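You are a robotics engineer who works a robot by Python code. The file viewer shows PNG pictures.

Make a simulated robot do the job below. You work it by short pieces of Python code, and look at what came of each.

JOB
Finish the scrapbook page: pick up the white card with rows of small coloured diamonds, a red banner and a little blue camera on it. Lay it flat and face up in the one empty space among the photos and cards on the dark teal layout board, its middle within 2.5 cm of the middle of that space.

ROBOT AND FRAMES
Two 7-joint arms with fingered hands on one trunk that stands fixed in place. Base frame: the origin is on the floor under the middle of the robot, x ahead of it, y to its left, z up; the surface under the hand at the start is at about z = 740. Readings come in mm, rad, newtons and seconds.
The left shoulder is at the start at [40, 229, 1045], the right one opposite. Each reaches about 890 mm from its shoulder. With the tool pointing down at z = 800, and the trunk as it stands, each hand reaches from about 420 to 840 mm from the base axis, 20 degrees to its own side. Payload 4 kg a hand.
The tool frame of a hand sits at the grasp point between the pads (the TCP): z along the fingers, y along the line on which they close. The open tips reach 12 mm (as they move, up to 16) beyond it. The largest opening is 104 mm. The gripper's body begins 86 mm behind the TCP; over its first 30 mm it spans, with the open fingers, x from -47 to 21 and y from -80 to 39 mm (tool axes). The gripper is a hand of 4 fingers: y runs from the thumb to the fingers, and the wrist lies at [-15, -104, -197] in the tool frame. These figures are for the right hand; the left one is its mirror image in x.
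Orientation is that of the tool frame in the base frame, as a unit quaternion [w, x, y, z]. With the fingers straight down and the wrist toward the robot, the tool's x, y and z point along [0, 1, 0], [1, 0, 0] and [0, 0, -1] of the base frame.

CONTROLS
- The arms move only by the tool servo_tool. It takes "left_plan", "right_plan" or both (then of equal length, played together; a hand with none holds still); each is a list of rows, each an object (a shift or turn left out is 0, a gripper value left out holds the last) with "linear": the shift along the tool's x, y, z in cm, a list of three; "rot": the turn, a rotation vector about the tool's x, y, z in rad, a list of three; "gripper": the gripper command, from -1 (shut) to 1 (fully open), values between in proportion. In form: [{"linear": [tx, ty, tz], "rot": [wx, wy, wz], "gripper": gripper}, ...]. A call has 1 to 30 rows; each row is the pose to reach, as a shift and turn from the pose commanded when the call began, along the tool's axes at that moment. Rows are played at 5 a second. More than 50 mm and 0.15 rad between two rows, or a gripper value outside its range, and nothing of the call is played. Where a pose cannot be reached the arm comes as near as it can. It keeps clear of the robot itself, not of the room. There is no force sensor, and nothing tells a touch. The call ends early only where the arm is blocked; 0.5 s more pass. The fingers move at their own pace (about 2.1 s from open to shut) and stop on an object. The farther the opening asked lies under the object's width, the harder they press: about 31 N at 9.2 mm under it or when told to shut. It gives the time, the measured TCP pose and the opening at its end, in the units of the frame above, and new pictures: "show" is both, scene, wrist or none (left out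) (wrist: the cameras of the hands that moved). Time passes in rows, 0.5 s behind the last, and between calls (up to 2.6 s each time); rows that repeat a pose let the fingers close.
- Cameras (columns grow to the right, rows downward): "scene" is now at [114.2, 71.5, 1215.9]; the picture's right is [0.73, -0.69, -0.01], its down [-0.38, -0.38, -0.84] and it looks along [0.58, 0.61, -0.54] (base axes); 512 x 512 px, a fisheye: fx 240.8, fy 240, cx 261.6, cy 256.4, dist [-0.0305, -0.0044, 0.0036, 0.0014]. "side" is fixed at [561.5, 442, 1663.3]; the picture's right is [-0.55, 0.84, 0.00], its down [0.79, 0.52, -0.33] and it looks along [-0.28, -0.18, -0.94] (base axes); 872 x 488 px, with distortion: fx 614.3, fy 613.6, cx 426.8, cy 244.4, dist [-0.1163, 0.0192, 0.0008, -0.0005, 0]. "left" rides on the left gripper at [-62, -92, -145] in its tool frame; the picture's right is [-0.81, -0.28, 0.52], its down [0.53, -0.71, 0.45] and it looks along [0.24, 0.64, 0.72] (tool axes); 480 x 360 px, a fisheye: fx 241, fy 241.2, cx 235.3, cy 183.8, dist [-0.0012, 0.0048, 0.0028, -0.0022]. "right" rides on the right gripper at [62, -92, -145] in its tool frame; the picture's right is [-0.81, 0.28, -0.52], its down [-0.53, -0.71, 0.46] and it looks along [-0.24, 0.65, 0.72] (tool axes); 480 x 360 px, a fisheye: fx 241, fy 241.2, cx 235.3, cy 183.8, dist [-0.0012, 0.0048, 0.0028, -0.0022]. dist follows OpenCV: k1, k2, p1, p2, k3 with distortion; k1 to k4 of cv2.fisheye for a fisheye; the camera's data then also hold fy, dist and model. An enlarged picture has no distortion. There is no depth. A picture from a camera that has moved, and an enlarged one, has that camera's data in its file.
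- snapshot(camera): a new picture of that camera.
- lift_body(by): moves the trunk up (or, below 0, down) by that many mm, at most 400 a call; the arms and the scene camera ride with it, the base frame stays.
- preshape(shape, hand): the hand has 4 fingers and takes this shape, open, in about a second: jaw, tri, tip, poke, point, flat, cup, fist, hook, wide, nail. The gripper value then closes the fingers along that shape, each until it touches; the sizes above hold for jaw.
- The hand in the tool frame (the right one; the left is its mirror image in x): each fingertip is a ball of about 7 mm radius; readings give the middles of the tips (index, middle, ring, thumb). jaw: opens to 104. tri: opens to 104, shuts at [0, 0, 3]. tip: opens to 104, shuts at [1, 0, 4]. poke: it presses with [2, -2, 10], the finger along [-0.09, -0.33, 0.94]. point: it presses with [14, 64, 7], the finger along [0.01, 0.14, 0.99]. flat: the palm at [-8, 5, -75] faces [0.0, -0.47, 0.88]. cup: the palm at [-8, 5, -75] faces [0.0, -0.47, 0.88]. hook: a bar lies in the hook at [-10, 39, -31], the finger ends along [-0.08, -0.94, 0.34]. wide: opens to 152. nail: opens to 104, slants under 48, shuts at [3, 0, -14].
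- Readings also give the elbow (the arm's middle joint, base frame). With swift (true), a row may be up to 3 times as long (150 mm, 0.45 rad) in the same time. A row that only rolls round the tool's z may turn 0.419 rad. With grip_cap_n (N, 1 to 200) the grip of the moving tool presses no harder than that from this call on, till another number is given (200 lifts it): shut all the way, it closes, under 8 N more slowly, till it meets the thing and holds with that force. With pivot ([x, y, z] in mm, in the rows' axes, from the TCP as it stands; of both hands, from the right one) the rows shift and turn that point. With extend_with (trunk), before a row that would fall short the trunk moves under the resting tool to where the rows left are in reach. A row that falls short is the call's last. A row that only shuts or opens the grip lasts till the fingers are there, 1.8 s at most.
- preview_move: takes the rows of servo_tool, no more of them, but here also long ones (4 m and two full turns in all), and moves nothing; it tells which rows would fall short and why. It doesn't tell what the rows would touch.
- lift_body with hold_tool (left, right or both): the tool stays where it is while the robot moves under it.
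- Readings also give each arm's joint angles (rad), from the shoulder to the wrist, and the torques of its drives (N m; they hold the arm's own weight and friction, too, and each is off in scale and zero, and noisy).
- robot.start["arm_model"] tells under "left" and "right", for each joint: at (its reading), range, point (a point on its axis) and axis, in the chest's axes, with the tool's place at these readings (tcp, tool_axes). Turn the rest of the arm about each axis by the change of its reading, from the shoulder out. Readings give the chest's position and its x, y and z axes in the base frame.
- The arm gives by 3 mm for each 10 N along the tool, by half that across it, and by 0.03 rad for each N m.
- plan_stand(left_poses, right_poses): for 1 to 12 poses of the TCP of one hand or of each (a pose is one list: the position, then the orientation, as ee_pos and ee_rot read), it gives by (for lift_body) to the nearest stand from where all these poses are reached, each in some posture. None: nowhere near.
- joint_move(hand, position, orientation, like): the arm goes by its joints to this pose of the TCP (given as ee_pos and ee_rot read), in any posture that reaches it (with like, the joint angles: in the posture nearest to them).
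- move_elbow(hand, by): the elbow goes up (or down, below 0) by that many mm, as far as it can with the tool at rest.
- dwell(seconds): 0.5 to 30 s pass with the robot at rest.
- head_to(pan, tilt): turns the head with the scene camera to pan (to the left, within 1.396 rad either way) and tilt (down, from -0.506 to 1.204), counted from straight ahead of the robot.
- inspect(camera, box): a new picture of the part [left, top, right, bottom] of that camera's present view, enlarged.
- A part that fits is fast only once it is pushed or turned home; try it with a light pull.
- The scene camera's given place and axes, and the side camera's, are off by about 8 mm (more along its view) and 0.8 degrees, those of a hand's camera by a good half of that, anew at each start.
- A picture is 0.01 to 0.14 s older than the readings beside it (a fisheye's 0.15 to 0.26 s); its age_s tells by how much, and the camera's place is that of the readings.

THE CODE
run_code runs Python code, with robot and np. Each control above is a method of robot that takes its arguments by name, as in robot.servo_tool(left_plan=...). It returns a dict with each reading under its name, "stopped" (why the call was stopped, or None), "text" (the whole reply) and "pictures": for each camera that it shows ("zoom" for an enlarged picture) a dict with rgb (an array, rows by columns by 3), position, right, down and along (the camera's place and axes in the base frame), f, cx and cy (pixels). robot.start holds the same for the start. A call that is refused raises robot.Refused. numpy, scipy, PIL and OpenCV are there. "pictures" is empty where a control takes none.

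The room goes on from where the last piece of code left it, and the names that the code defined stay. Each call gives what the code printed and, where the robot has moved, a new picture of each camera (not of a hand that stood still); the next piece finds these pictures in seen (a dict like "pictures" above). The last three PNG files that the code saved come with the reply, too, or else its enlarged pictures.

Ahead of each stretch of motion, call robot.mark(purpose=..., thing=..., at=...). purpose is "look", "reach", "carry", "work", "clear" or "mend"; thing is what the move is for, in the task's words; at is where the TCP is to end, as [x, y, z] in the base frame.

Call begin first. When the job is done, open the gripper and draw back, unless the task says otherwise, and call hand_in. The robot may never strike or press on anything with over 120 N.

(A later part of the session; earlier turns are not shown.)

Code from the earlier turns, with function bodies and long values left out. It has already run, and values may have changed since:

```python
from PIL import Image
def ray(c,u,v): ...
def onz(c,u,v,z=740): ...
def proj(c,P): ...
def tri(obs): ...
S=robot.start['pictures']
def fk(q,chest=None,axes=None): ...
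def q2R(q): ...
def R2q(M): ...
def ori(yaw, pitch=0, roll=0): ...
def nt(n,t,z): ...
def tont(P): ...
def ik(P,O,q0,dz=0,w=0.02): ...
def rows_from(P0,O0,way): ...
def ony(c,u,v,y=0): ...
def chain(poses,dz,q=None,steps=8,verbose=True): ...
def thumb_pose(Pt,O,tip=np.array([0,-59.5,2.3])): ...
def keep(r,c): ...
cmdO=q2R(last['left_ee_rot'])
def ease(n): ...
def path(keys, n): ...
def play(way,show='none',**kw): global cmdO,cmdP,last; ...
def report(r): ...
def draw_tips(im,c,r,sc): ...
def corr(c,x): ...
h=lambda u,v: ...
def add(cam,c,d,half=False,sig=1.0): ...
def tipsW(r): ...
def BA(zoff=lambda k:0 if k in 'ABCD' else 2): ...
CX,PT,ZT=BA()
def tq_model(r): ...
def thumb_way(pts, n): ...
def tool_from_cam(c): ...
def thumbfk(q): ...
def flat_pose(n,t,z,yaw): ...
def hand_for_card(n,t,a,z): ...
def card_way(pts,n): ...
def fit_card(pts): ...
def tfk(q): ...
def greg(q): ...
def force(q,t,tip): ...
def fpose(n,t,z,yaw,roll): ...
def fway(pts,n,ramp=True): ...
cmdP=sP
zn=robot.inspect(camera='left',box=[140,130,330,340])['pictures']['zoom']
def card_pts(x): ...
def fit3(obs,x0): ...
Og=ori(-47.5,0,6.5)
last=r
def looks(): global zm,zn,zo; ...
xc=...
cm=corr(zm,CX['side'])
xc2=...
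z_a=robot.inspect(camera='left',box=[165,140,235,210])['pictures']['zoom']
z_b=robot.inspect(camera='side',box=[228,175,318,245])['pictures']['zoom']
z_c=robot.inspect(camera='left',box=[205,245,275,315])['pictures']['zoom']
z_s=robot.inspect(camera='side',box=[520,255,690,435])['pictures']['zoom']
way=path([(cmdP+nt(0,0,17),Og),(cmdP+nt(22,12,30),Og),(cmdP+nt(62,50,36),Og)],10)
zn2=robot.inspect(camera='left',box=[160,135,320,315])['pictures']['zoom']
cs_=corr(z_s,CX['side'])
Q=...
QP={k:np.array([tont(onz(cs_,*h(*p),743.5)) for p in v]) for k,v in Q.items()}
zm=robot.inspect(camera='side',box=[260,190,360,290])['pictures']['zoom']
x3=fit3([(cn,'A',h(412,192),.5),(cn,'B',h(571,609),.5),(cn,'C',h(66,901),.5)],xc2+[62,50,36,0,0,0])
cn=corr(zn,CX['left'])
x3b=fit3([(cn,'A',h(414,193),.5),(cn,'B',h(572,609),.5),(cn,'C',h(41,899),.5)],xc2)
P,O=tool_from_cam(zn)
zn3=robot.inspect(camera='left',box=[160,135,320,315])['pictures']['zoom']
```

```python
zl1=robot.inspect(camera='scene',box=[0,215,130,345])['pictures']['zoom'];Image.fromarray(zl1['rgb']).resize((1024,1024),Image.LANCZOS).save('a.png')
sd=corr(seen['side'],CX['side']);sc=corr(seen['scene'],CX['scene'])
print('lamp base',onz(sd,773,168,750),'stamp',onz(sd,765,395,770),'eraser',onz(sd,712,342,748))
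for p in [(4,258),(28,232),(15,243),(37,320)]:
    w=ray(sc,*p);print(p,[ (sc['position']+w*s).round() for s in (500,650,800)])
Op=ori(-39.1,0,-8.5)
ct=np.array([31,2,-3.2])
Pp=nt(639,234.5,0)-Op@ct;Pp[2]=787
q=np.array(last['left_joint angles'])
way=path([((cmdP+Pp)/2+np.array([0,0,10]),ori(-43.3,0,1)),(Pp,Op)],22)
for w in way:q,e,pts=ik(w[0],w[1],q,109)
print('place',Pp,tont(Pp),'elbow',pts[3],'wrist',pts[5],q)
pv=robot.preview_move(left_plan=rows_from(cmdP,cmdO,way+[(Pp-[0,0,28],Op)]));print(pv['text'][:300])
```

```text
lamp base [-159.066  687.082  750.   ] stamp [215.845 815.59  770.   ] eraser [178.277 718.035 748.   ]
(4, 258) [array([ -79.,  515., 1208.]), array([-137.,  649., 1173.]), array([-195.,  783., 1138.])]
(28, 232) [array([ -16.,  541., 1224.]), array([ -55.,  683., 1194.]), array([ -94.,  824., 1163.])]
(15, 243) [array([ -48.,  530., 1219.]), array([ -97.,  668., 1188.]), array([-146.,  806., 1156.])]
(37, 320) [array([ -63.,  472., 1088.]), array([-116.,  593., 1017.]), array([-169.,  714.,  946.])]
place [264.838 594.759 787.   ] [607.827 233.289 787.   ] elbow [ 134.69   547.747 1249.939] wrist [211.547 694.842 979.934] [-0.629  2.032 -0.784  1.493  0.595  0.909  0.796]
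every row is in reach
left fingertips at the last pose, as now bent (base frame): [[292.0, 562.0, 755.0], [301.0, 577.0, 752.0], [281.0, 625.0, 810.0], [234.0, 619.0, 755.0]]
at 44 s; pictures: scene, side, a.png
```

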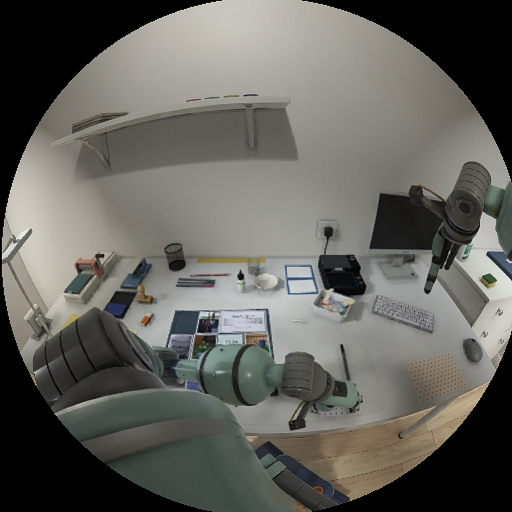

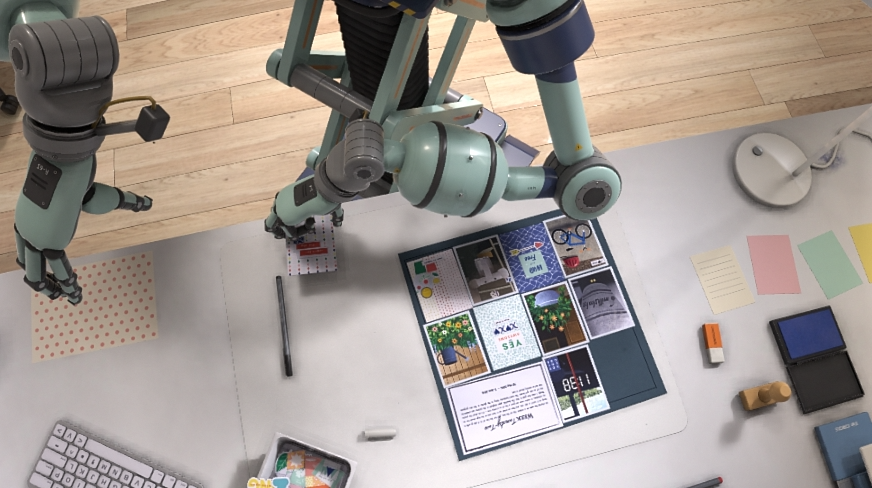

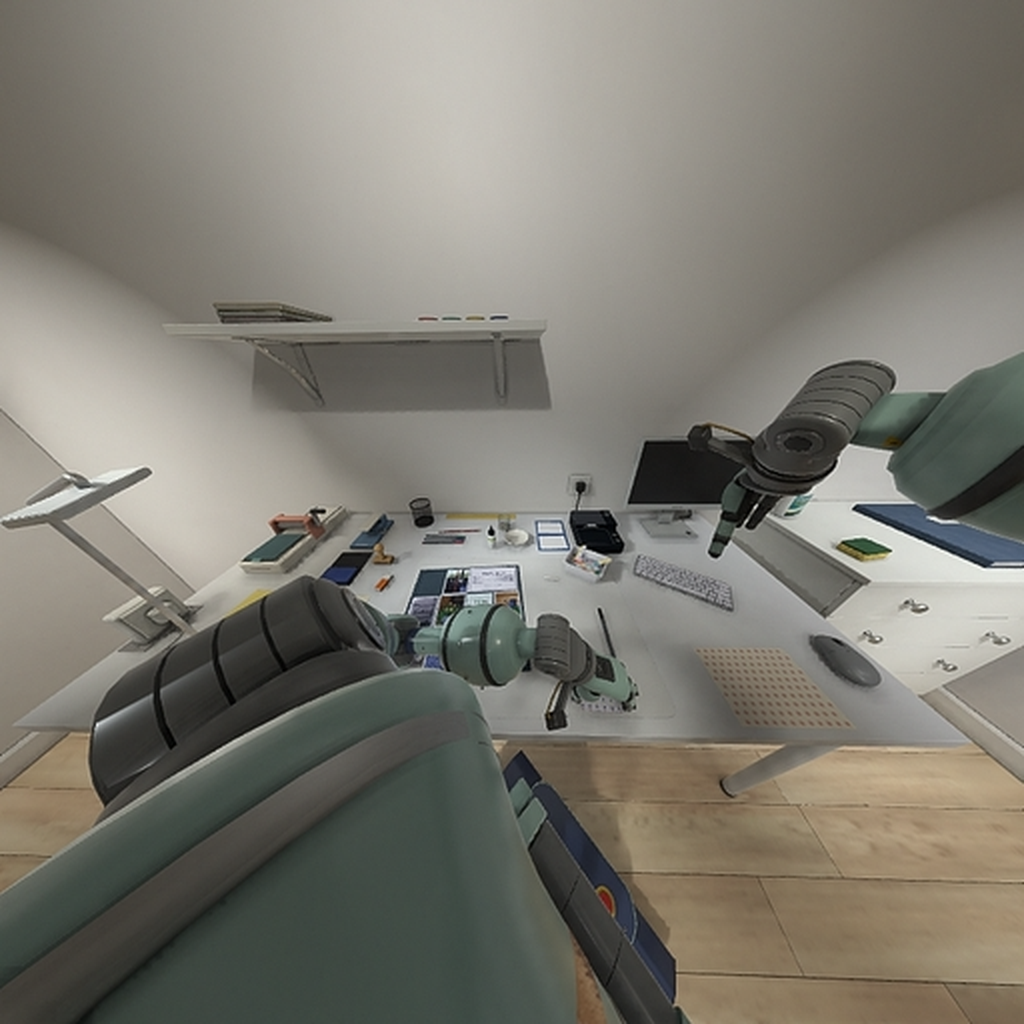

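```python
Image.fromarray(S['scene']['rgb'][150:290,0:80]).resize((640,1120),Image.LANCZOS).save('a.png')
Image.fromarray(seen['scene']['rgb'][190:330,0:80]).resize((640,1120),Image.LANCZOS).save('b.png')
s0=corr(S['scene'],CX['scene'])
w=ray(sc,30,232)
for s in (450,500,550,600,650,700,800):
    X=sc['position']+w*s;print(X.round(),proj(s0,X).round(1),proj(sd,X).round())
```

```text
[   1.  495. 1232.] [ 13.7 169.1] [787. -33.]
[ -12.  542. 1222.] [ 14.9 175.7] [829. -10.]
[ -24.  589. 1212.] [ 16. 181.] [870.  11.]
[ -37.  636. 1201.] [ 17.  185.4] [908.  33.]
[ -50.  684. 1191.] [ 17.8 189.1] [945.  54.]
[ -62.  731. 1181.] [ 18.5 192.2] [980.  74.]
[ -88.  826. 1160.] [ 19.8 197.4] [1045.  113.]
at 44 s; pictures: a.png, b.png
```

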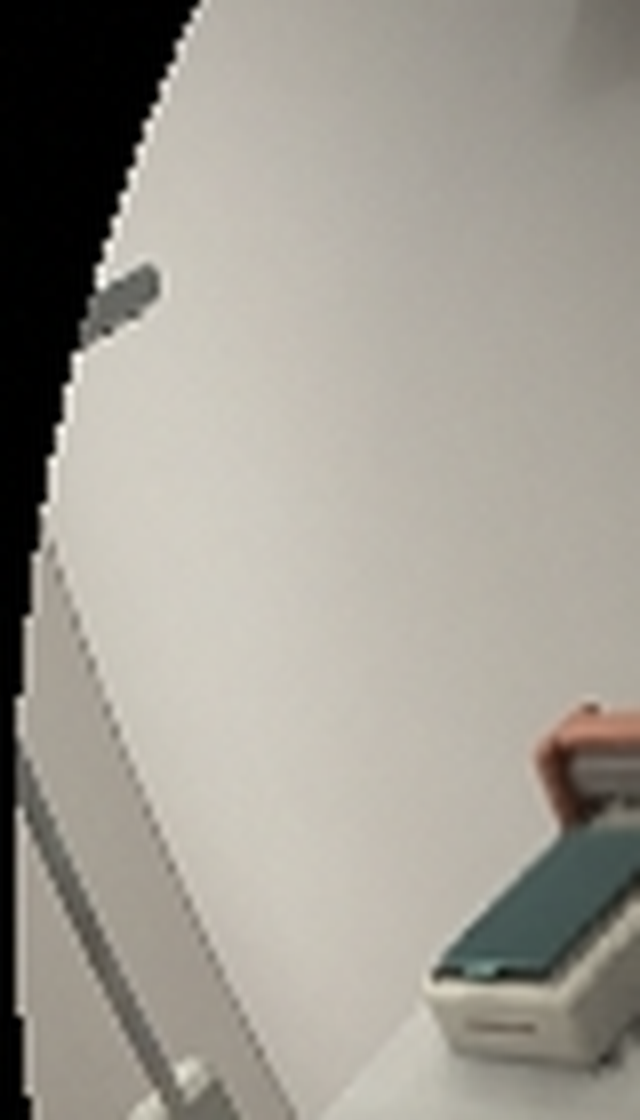

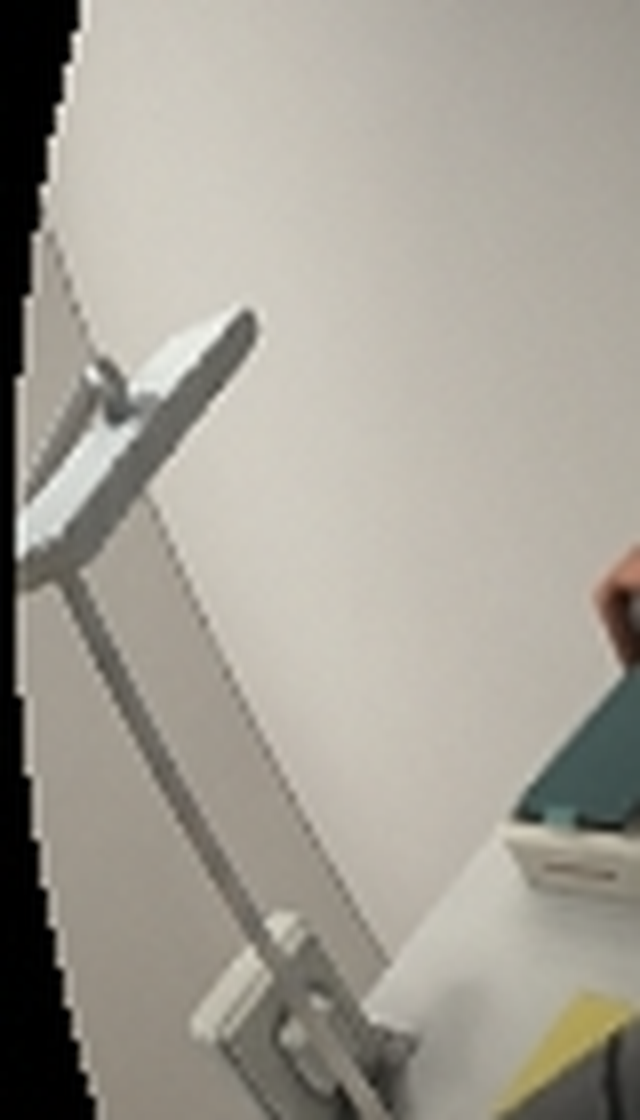

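```python
robot.mark(purpose='carry',thing='white card',at=[float(Pp[0]),float(Pp[1]),760.])
way=path([((cmdP+Pp)/2+np.array([0,0,10]),ori(-43.3,0,1)),(Pp,Op)],24)
for w in way:w[2]=0.12
r=play(way)
def looks2():
    global zm,zn
    zm=robot.inspect(camera='side',box=[550,295,700,425])['pictures']['zoom'];im=Image.fromarray(zm['rgb']);draw_tips(im,corr(zm,CX['side']),last,1);im.save('b.png')
    zn=robot.inspect(camera='left',box=[130,135,330,345])['pictures']['zoom'];im=Image.fromarray(zn['rgb']).resize((960,960),Image.LANCZOS);im.save('c.png')
looks2()
```

```text
stopped None t 49.8 P [265.  594.6 786.8] nt [607.8 233.1 786.8] err [ 0.2 -0.2 -0.2] roterr [ 0.001 -0.003  0.001] w 58.4
 tips [[-8.5, 38.3, 4.4], [8.4, 36.4, 4.0], [25.1, -7.4, -57.1], [-0.2, -36.9, 2.9]]
 tips nt [[602.8, 194.0, 783.7], [619.3, 197.7, 781.7], [640.0, 244.0, 839.7], [603.4, 269.7, 783.9]]
 q [-0.457, 1.988, -0.883, 1.518, 0.494, 0.878, 0.827] tq [5.87, 17.34, 1.49, -2.74, 0.29, 0.47, -0.13] elbow [109.6, 554.6, 1251.9] chest [16.0, 0.5, 1153.7]
at 50 s; pictures: scene, left, side, b.png, c.png
```

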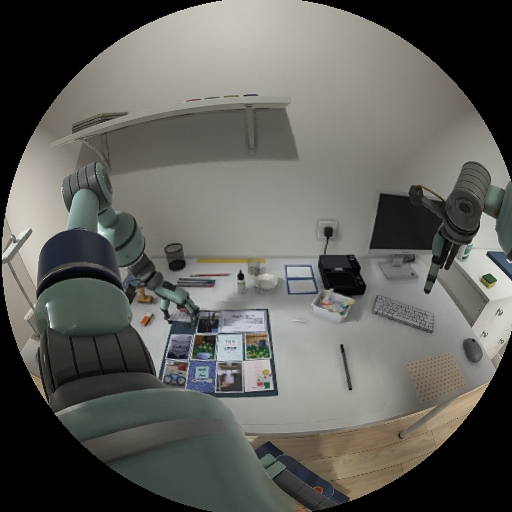

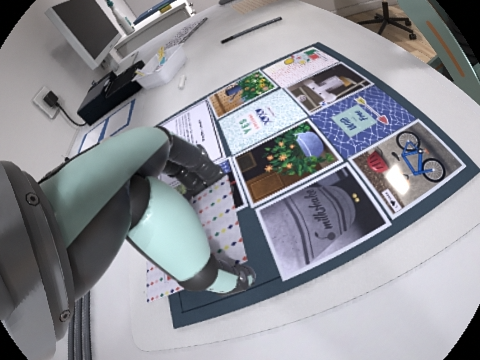

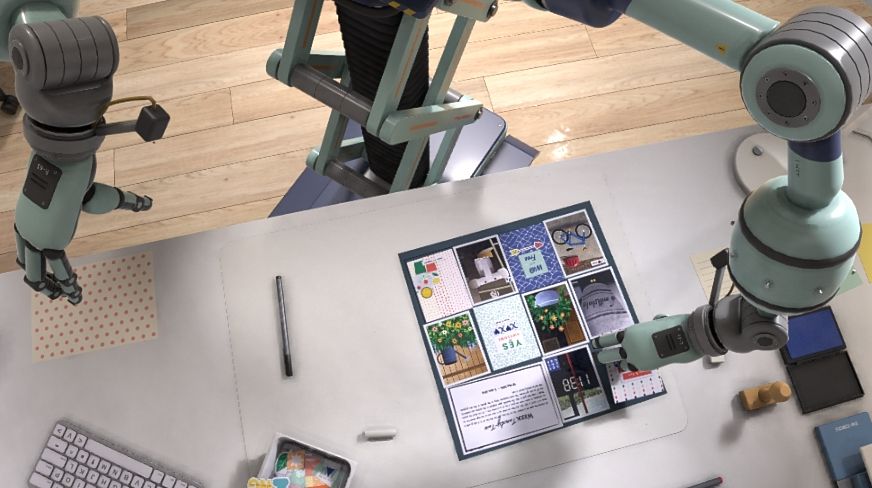

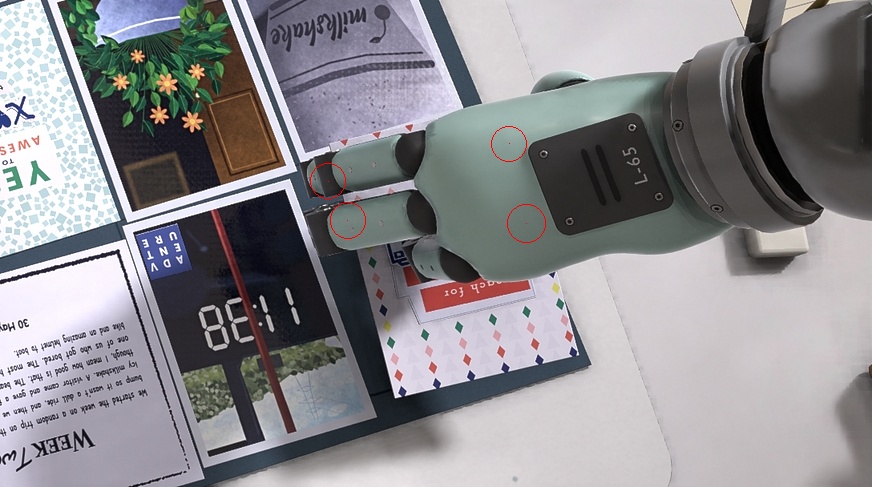

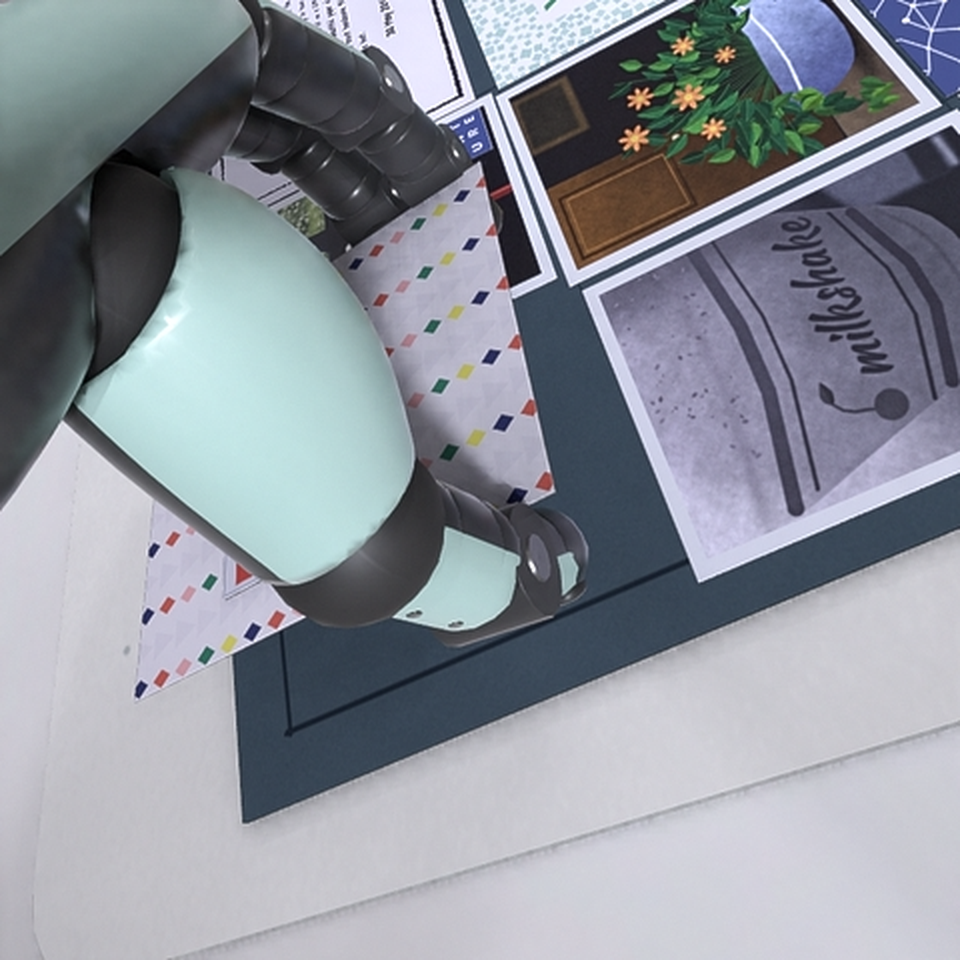

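```python
Image.fromarray(seen['scene']['rgb'][190:330,0:80]).resize((640,1120),Image.LANCZOS).save('b.png')
cm=corr(zm,CX['side']);cn=corr(zn,CX['left'])
x4=fit3([(cn,'A',h(480,160),.5),(cn,'B',h(555,491),.5),(cn,'C',h(136,698),.5)],[639,234,785,4,-10,0])
P,O=tool_from_cam(zn);print('tool',tont(P))
CT={k:O.T@(v-P) for k,v in card_pts(x4).items()}
for k,v in CT.items():print(k,v.round(1))
x5=fit3([(cn,'A',h(480,160),.5),(cn,'B',h(555,491),.5),(cn,'C',h(136,698),.5),(cm,'C',(580,354),1),(cm,'D',(395,398),1)],x4)
# board features seen by the hand camera
F={'m1':((699,581),(1022,375)),'m2':((583,291),(783,447)),'p2':((556,278),(766,472)),'bFL':((243,823),(1204,743)),'line':((289,733),(1142,708)),'fl':((574,286),(775,455)),'fr':((497,95),(530,531))}
for k,(a,b) in F.items():
    X,e=tri([(cn,*h(*a)),(cs_,*h(*b))]);print(k,'tri',tont(X).round(1),e,'on plane',tont(onz(cn,*h(*a),743.5)).round(1),tont(onz(cs_,*h(*b),743.5)).round(1))
# height from the known spacing of the features
Y=np.array([tont(onz(cs_,*h(*b),743.5))[:2] for a,b in F.values()])
for z in (740,742,744,746):
    X=np.array([tont(onz(cn,*h(*a),z))[:2] for a,b in F.values()]);print(z,'scale',np.sqrt(((X-X.mean(0))**2).sum()/((Y-Y.mean(0))**2).sum()).round(4),(X-Y).mean(0).round(1))
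q=np.array([0.159,0.651,-0.702,2.391,0.419,-1.351,0.147]);dm=[]
for w in way:
    q,e,pts=ik(w[0],w[1],q,109);dm.append(min(np.linalg.norm(pts[3]-np.array(L)) for L in [(-25,655,1200),(-70,620,1198),(-115,585,1195)]))
print('elbow-lamp',np.round(dm))
```

```text
card [641.3 231.1 791.2   1.1 -13.1   3.2] max res 0.0
  A [592.2 193.1 800.6]
  B [591.8 267.2 804.7]
  C [690.3 269.1 781.8]
  D [690.8 195.  777.8]
tool [606.793 231.177 786.84 ]
A [-20.2  36.4 -10.9]
B [-13.7 -37.3 -16. ]
C [ 86.8 -29.1  -7.8]
D [80.3 44.7 -2.7]
card [640.3 232.  792.5   1.1 -13.8   4. ] max res 1.23
  A [591.2 194.  802.1]
  B [591.1 268.  807.1]
  C [689.3 269.9 782.9]
  D [689.5 195.9 777.9]
m1 tri [582.8 271.5 745.8] [0.7, 0.7] on plane [583.8 271.2 743.5] [581.9 272.1 743.5]
m2 tri [588.7 197.7 745.1] [0.6, 0.6] on plane [589.5 196.9 743.5] [587.9 198.  743.5]
p2 tri [594.6 190.8 745. ] [0.6, 0.6] on plane [595.4 190.1 743.5] [593.8 191.1 743.5]
bFL tri [692.2 288.6 744.7] [0.6, 0.6] on plane [693.5 288.9 743.5] [691.8 288.6 743.5]
line tri [679.6 274.7 745.2] [0.7, 0.7] on plane [681.3 274.8 743.5] [679.1 274.8 743.5]
fl tri [590.5 194.9 744.7] [0.7, 0.7] on plane [591.4 194.5 743.5] [589.6 195.1 743.5]
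fr tri [596.9 120.  745.2] [0.5, 0.5] on plane [597.8 118.4 743.5] [596.2 120.2 743.5]
740 scale 1.0253 [ 2.9 -2.5]
742 scale 1.0149 [ 2.3 -1.5]
744 scale 1.0045 [ 1.6 -0.5]
746 scale 0.9941 [0.9 0.5]
elbow-lamp [414. 402. 385. 364. 339. 310. 275. 234. 187. 159. 157. 158. 159. 159. 161. 163. 165. 166. 166. 166. 166. 166. 166. 166.]
at 50 s; pictures: b.png
```

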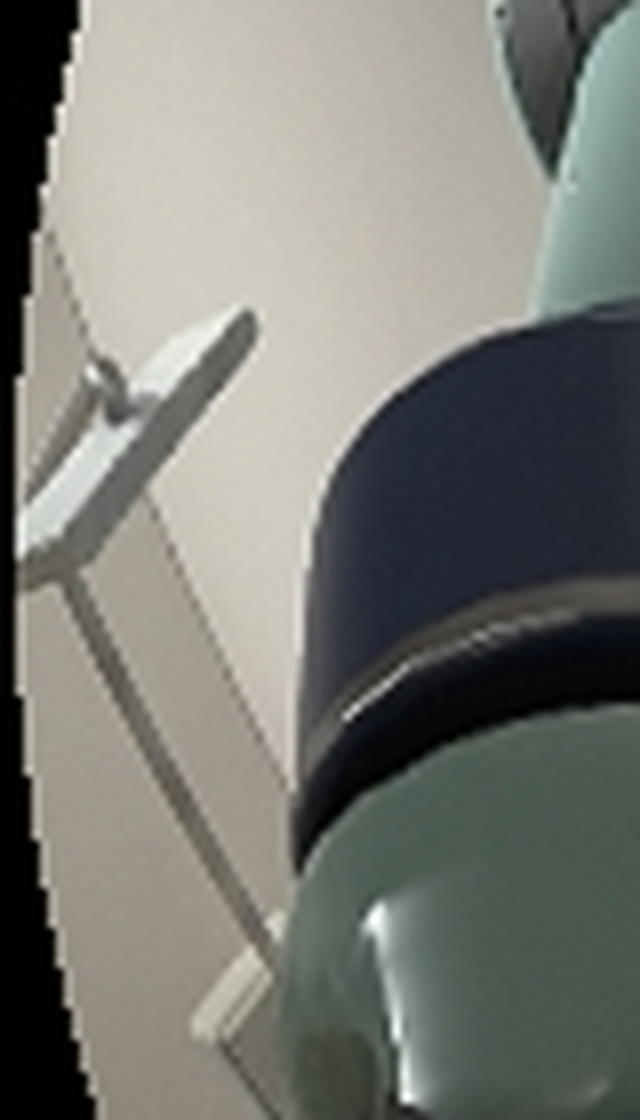

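```python
Oq=ori(-36.2,3,-12)
dP=cmdP-P   # commanded minus camera-based tool position
farc=(CT['C']+CT['D'])/2
Pq=nt(688.4,238.1,0)-Oq@farc
tips=[np.array(t) for t in last['left_fingertips']]
Pq[2]=754.7-min((Oq@t)[2] for t in tips)
for k,v in CT.items():print(k,tont(Pq+Oq@v).round(1))
print([tont(Pq+Oq@t).round(1) for t in tips])
Pq=Pq+dP;print(tont(Pq),dP)
robot.mark(purpose='carry',thing='white card',at=[float(x) for x in Pq])
way=path([(Pq+np.array([0,0,10]),Oq),(Pq,Oq)],8)
r=play(way)
print(force(last['left_joint angles'],last['left_joint torques'],[0,0,10]))
looks2()
zz=robot.inspect(camera='scene',box=[150,280,215,345])['pictures']['zoom'];Image.fromarray(zz['rgb']).resize((1024,1024),Image.LANCZOS).save('a.png')
```

```text
A [593.4 195.9 776.2]
B [589.4 270.  775.9]
C [686.4 275.1 747.5]
D [690.4 201.1 747.8]
[array([602. , 194.4, 758.9]), array([618.2, 198.7, 755.7]), array([639.7, 249.3, 809.6]), array([598.9, 269.9, 754.7])]
[606.312 235.884 759.583] [-0.763  2.224  0.16 ]
stopped None t 51.6 P [263.5 595.8 758.1] nt [607.6 235.  758.1] err [ 1.6  0.3 -1.5] roterr [ 0.    -0.003 -0.   ] w 58.4
 tips [[-8.5, 38.3, 4.4], [8.4, 36.4, 4.0], [25.1, -7.4, -57.1], [-0.2, -36.9, 2.9]]
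 tips nt [[604.3, 195.6, 757.6], [620.5, 199.9, 754.5], [642.0, 250.5, 808.3], [601.2, 271.1, 753.3]]
 q [-0.536, 1.868, -0.787, 1.398, 0.454, 0.942, 0.897] tq [5.33, 17.05, 1.75, -2.91, 0.35, 0.55, -0.15] elbow [100.2, 564.2, 1211.8] chest [16.0, 0.6, 1153.7]
(array([ 0.1, -1.2, -1.3]), array([ 0.13,  0.45, -0.61, -0.25, -0.06,  0.01, -0.05]))
at 52 s; pictures: scene, left, side, b.png, c.png, a.png
```

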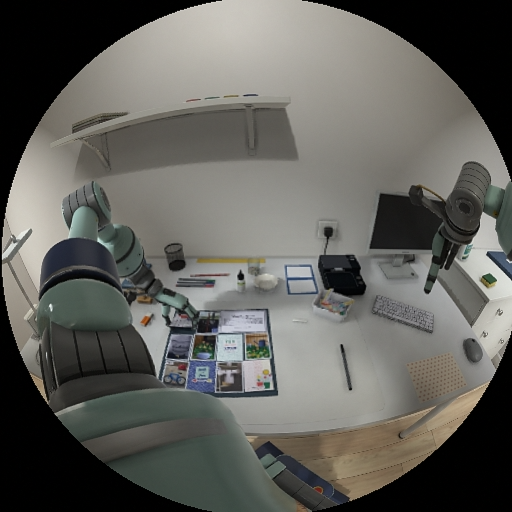

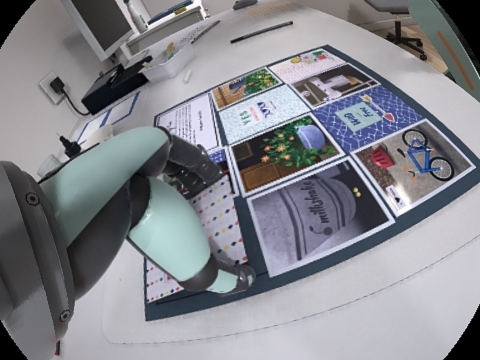

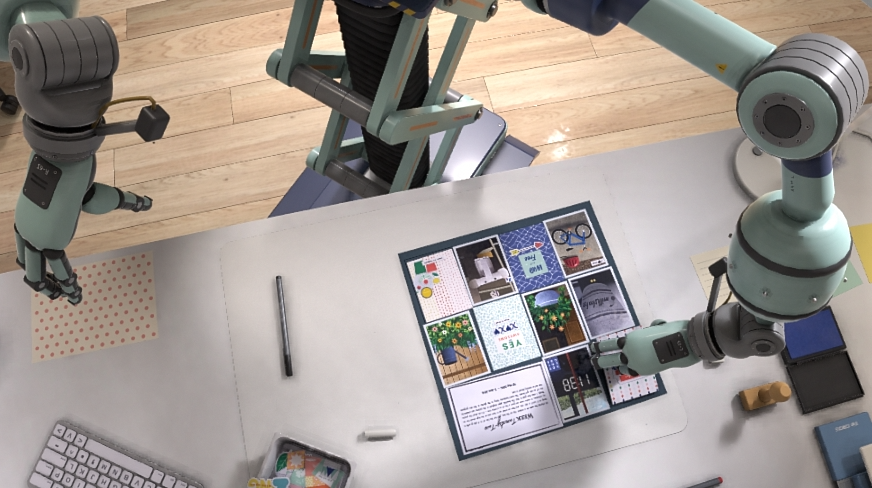

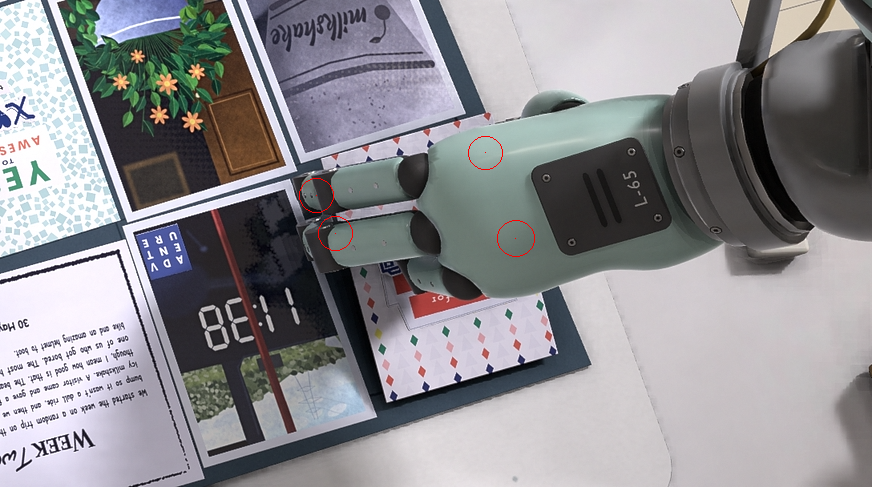

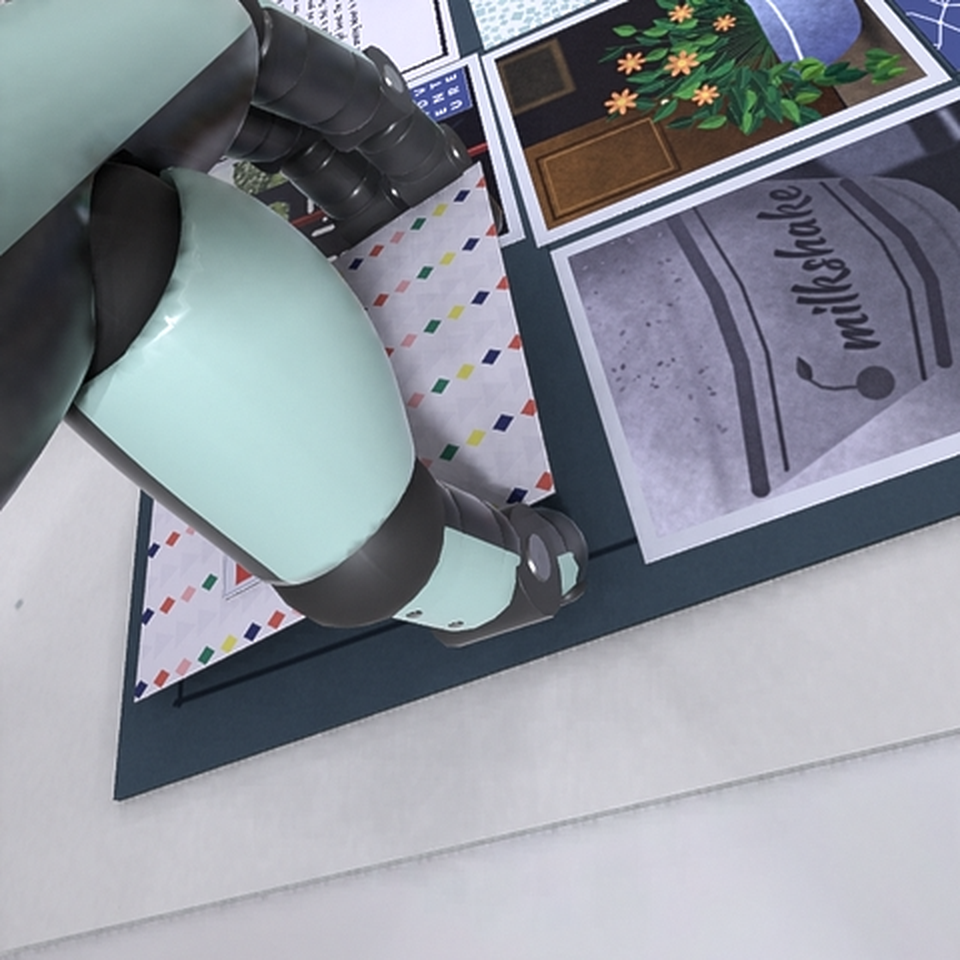

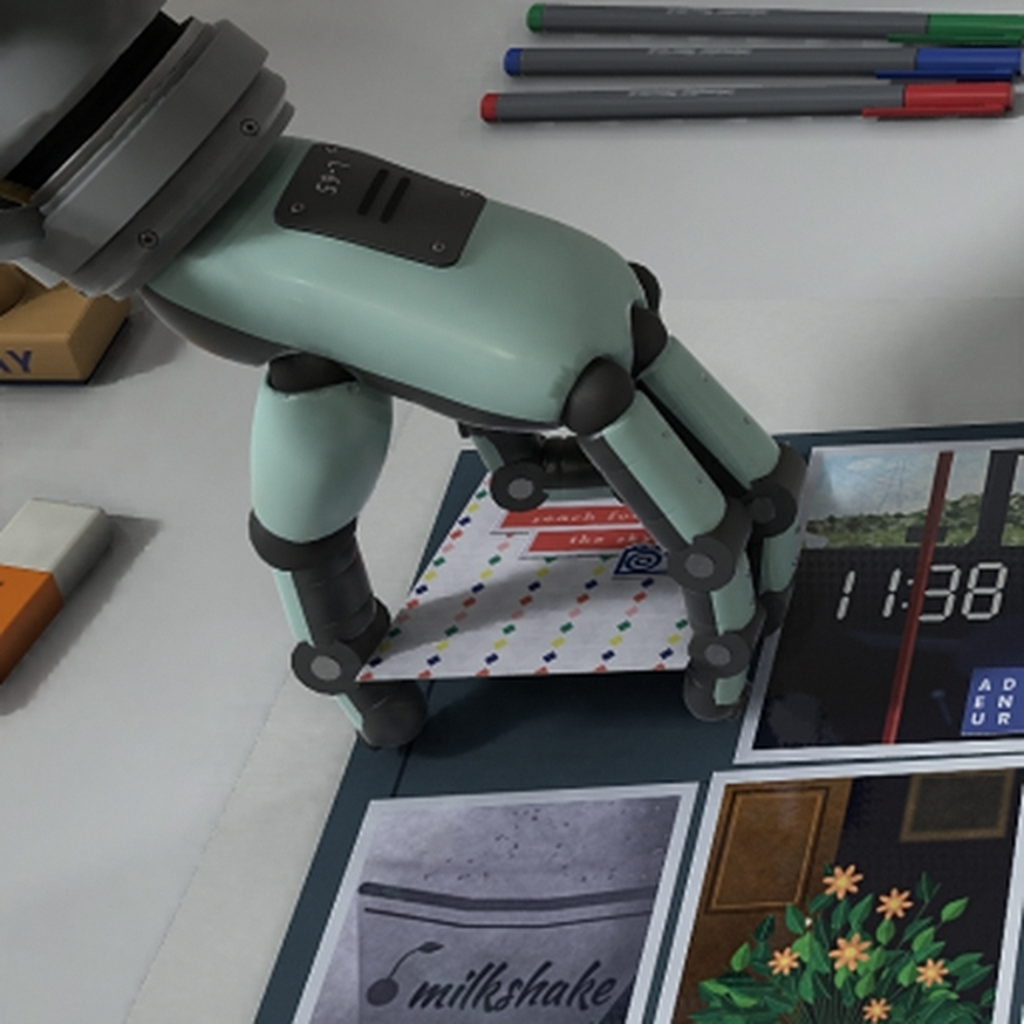

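```python
robot.mark(purpose='clear',thing='white card',at=[float(x) for x in cmdP+np.array([0,0,110])])
gs=[0.19,0.19,0.26,0.26,0.33,0.33,0.40,0.40,0.47,0.54,0.61,0.68,0.75]
way=[[cmdP,cmdO,g] for g in gs]
r=play(way)
looks2()
zz=robot.inspect(camera='scene',box=[150,280,215,345])['pictures']['zoom'];Image.fromarray(zz['rgb']).resize((1024,1024),Image.LANCZOS).save('a.png')
```

```text
stopped None t 56.2 P [263.5 595.6 758.4] nt [607.5 234.8 758.4] err [ 1.6  0.1 -1.2] roterr [ 0.    -0.003 -0.   ] w 89.1
 tips [[-8.4, 52.4, 3.5], [8.9, 51.9, 4.2], [25.2, -7.1, -55.5], [0.8, -53.6, 3.2]]
 tips nt [[606.6, 181.7, 759.6], [623.2, 184.5, 755.3], [641.7, 250.0, 807.1], [599.5, 287.6, 752.2]]
 q [-0.534, 1.868, -0.789, 1.398, 0.454, 0.942, 0.897] tq [4.97, 16.83, 2.0, -2.88, 0.33, 0.62, -0.11] elbow [100.2, 564.2, 1211.8] chest [16.0, 0.5, 1153.7]
at 56 s; pictures: scene, left, side, b.png, c.png, a.png
```

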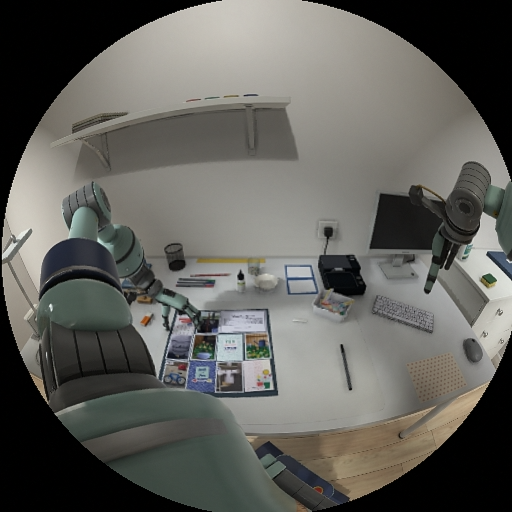

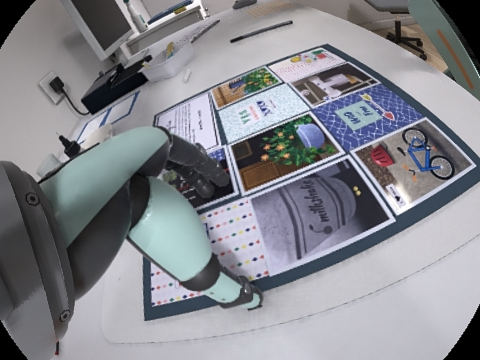

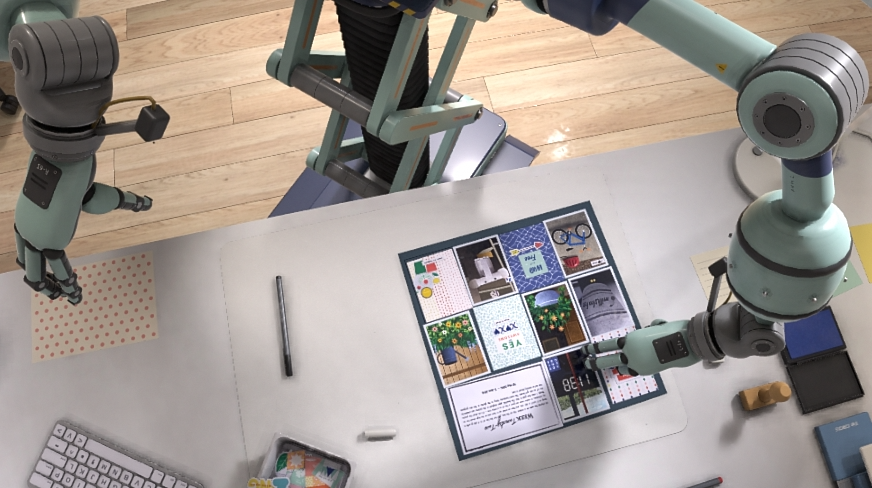

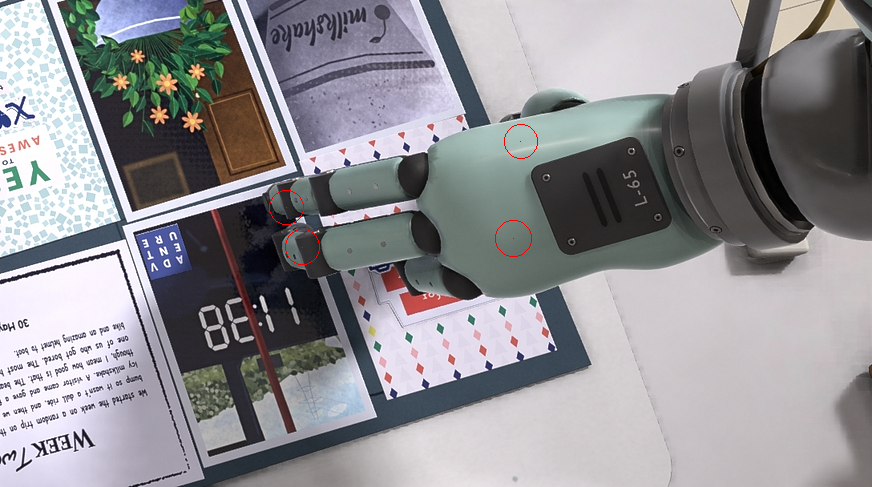

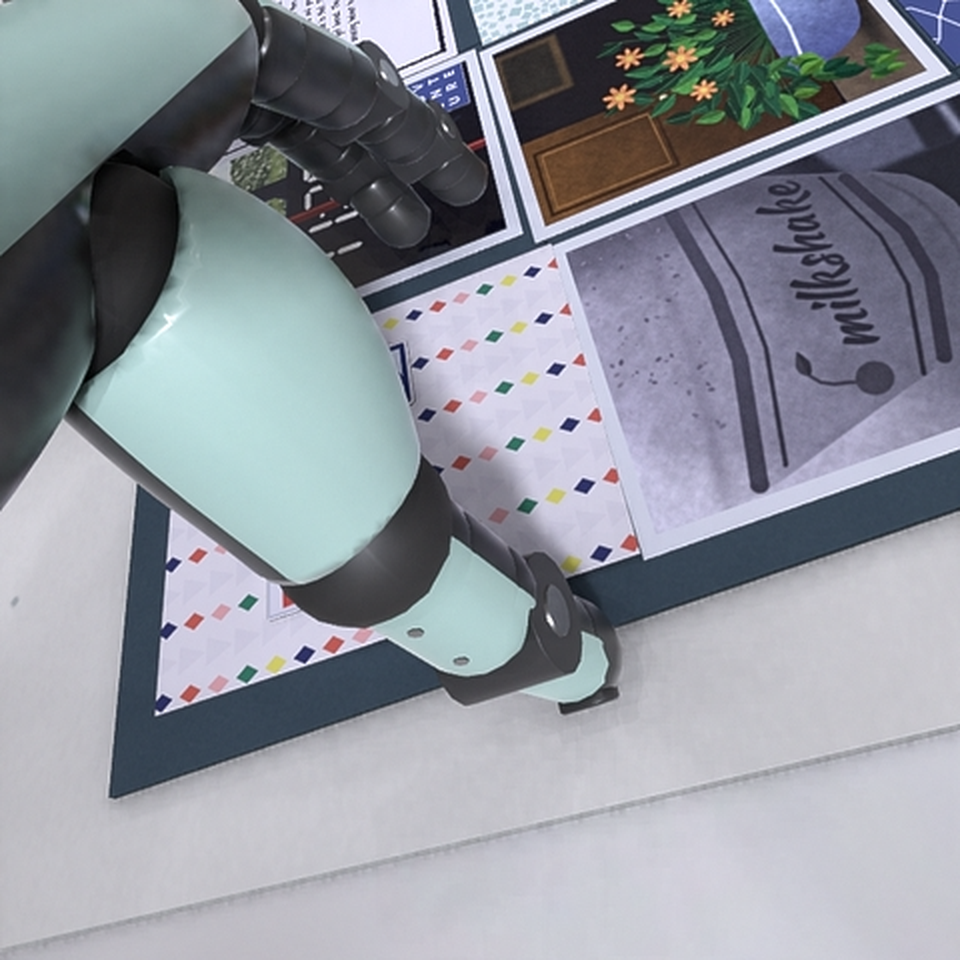

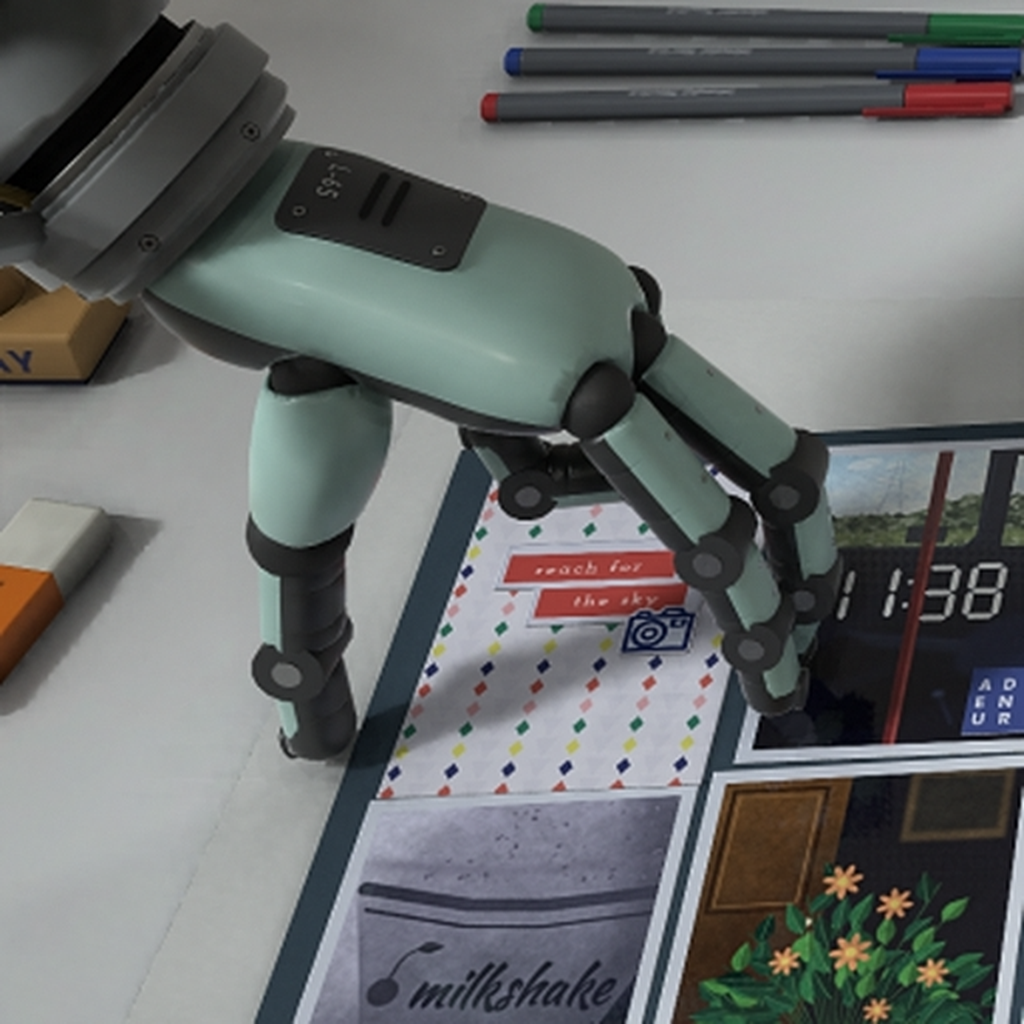

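```python
cm=corr(zm,CX['side']);cn=corr(zn,CX['left'])
print('side',fit_card({k:tont(onz(cm,*p,743.5)) for k,p in dict(A=(298,157),B=(464,114),C=(557,349),D=(389,400)).items()}))
print('left',fit_card({k:tont(onz(cn,*h(*p),744.5)) for k,p in dict(A=(549,247),B=(639,553),C=(155,716)).items()}))
print('photo edge',[tont(onz(cn,*h(*p),744.5)).round(1) for p in [(549,246),(644,558)]])
z_a=robot.inspect(camera='left',box=[240,255,290,305])['pictures']['zoom'];Image.fromarray(z_a['rgb']).resize((960,960),Image.LANCZOS).save('a.png')
z_b=robot.inspect(camera='left',box=[225,175,275,225])['pictures']['zoom'];Image.fromarray(z_b['rgb']).resize((960,960),Image.LANCZOS).save('b.png')
```

```text
side (array([634.8, 237.6,   3.6]), 1.1)
left (array([636.8, 240. ,   3.7]), 1.3)
photo edge [array([589.2, 200.6, 744.5]), array([583.7, 274.2, 744.5])]
at 56 s; pictures: a.png, b.png
```

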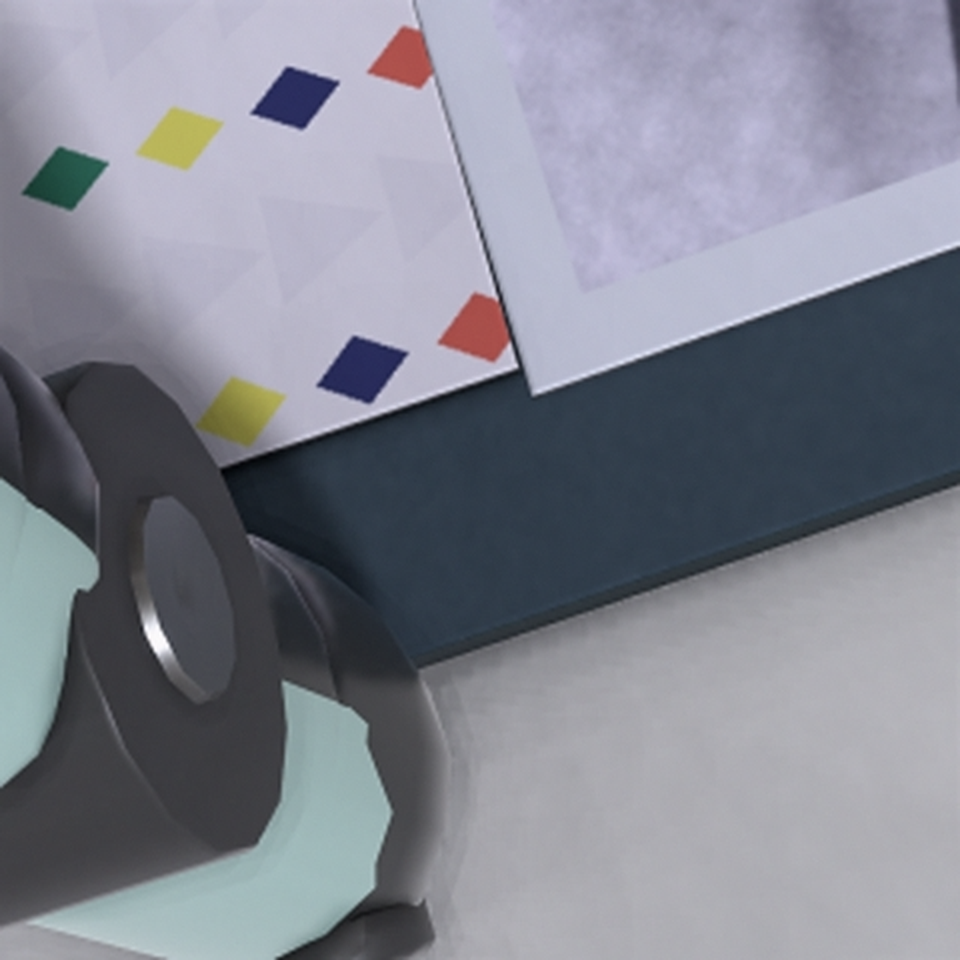

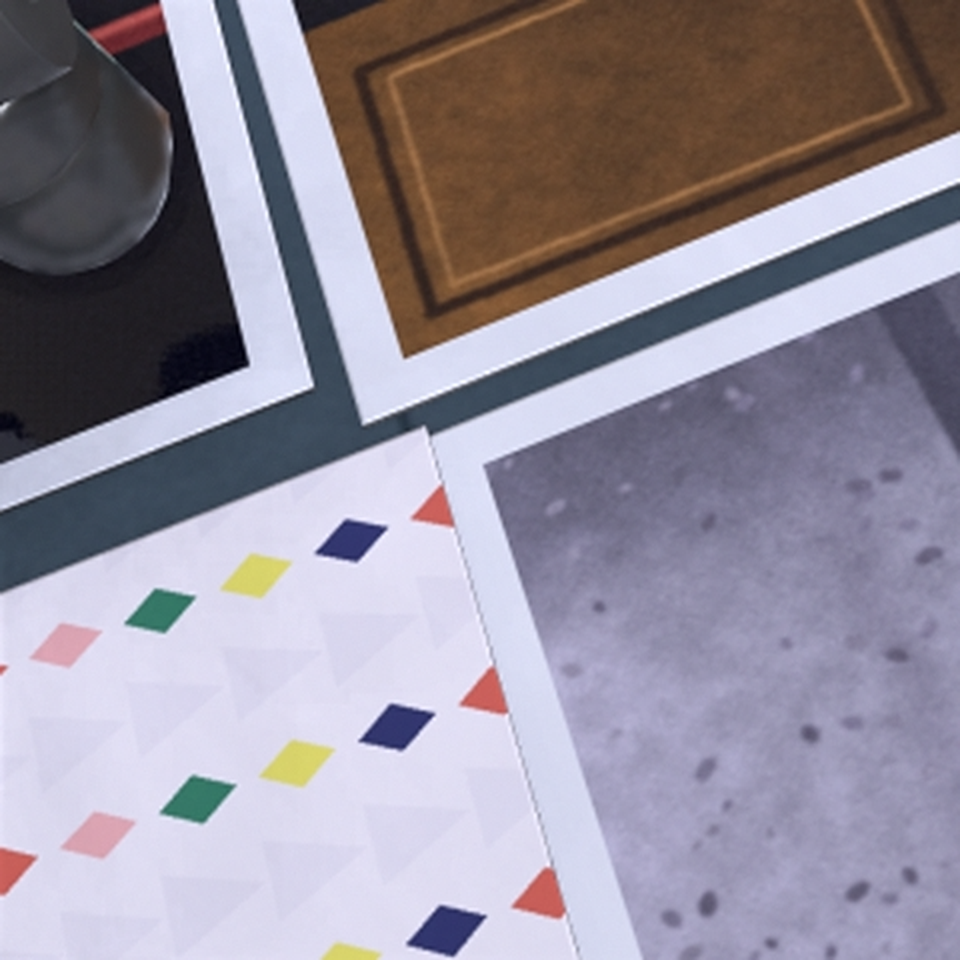

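```python
Pe=cmdP+nt(-45,-25,125);Oe=ori(-32,0,-6)
way=path([(cmdP+nt(-2,-1,35),cmdO),(Pe,Oe)],8)
for i,w in enumerate(way):w[2]=[0.75,0.85,0.95,1,1,1,1,1][i]
q=np.array(last['left_joint angles']);dm=[]
for w in way:
    q,e,pts=ik(w[0],w[1],q,109);dm.append(min(np.linalg.norm(pts[3]+(pts[5]-pts[3])*s-np.array(L)) for s in (0,.3,.6) for L in [(-25,655,1200),(-70,620,1198),(-115,585,1195)]))
print('arm-lamp',np.round(dm),pts[3])
if min(dm)>130:
    robot.mark(purpose='clear',thing='white card',at=[float(x) for x in Pe])
    r=play(way)
    zm=robot.inspect(camera='side',box=[520,255,690,435])['pictures']['zoom'];Image.fromarray(zm['rgb']).resize((1744,974),Image.LANCZOS).save('b.png')
    zz=robot.inspect(camera='scene',box=[150,290,290,410])['pictures']['zoom'];Image.fromarray(zz['rgb']).resize((1024,1024),Image.LANCZOS).save('a.png')
```

```text
arm-lamp [159. 166. 174. 175. 178. 185. 186. 185.] [  94.479  504.118 1357.109]
stopped None t 58.4 P [249.2 545.9 882.1] nt [562.2 209.8 882.1] err [ 1.4 -0.1 -2.5] roterr [ 0.001 -0.001  0.   ] w 102.3
 tips [[-8.6, 58.0, 2.4], [9.0, 59.7, 4.6], [25.2, -7.1, -55.5], [0.2, -58.4, 2.2]]
 tips nt [[566.7, 151.3, 880.6], [583.9, 153.5, 876.6], [590.6, 223.6, 934.7], [549.0, 266.7, 879.9]]
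 q [-0.173, 2.307, -1.157, 1.927, 0.698, 0.784, 0.735] tq [3.9, 15.44, 1.54, -3.17, 0.18, 0.65, -0.08] elbow [88.2, 501.3, 1358.7] chest [16.2, 0.7, 1154.3]
at 58 s; pictures: scene, left, side, b.png, a.png
```

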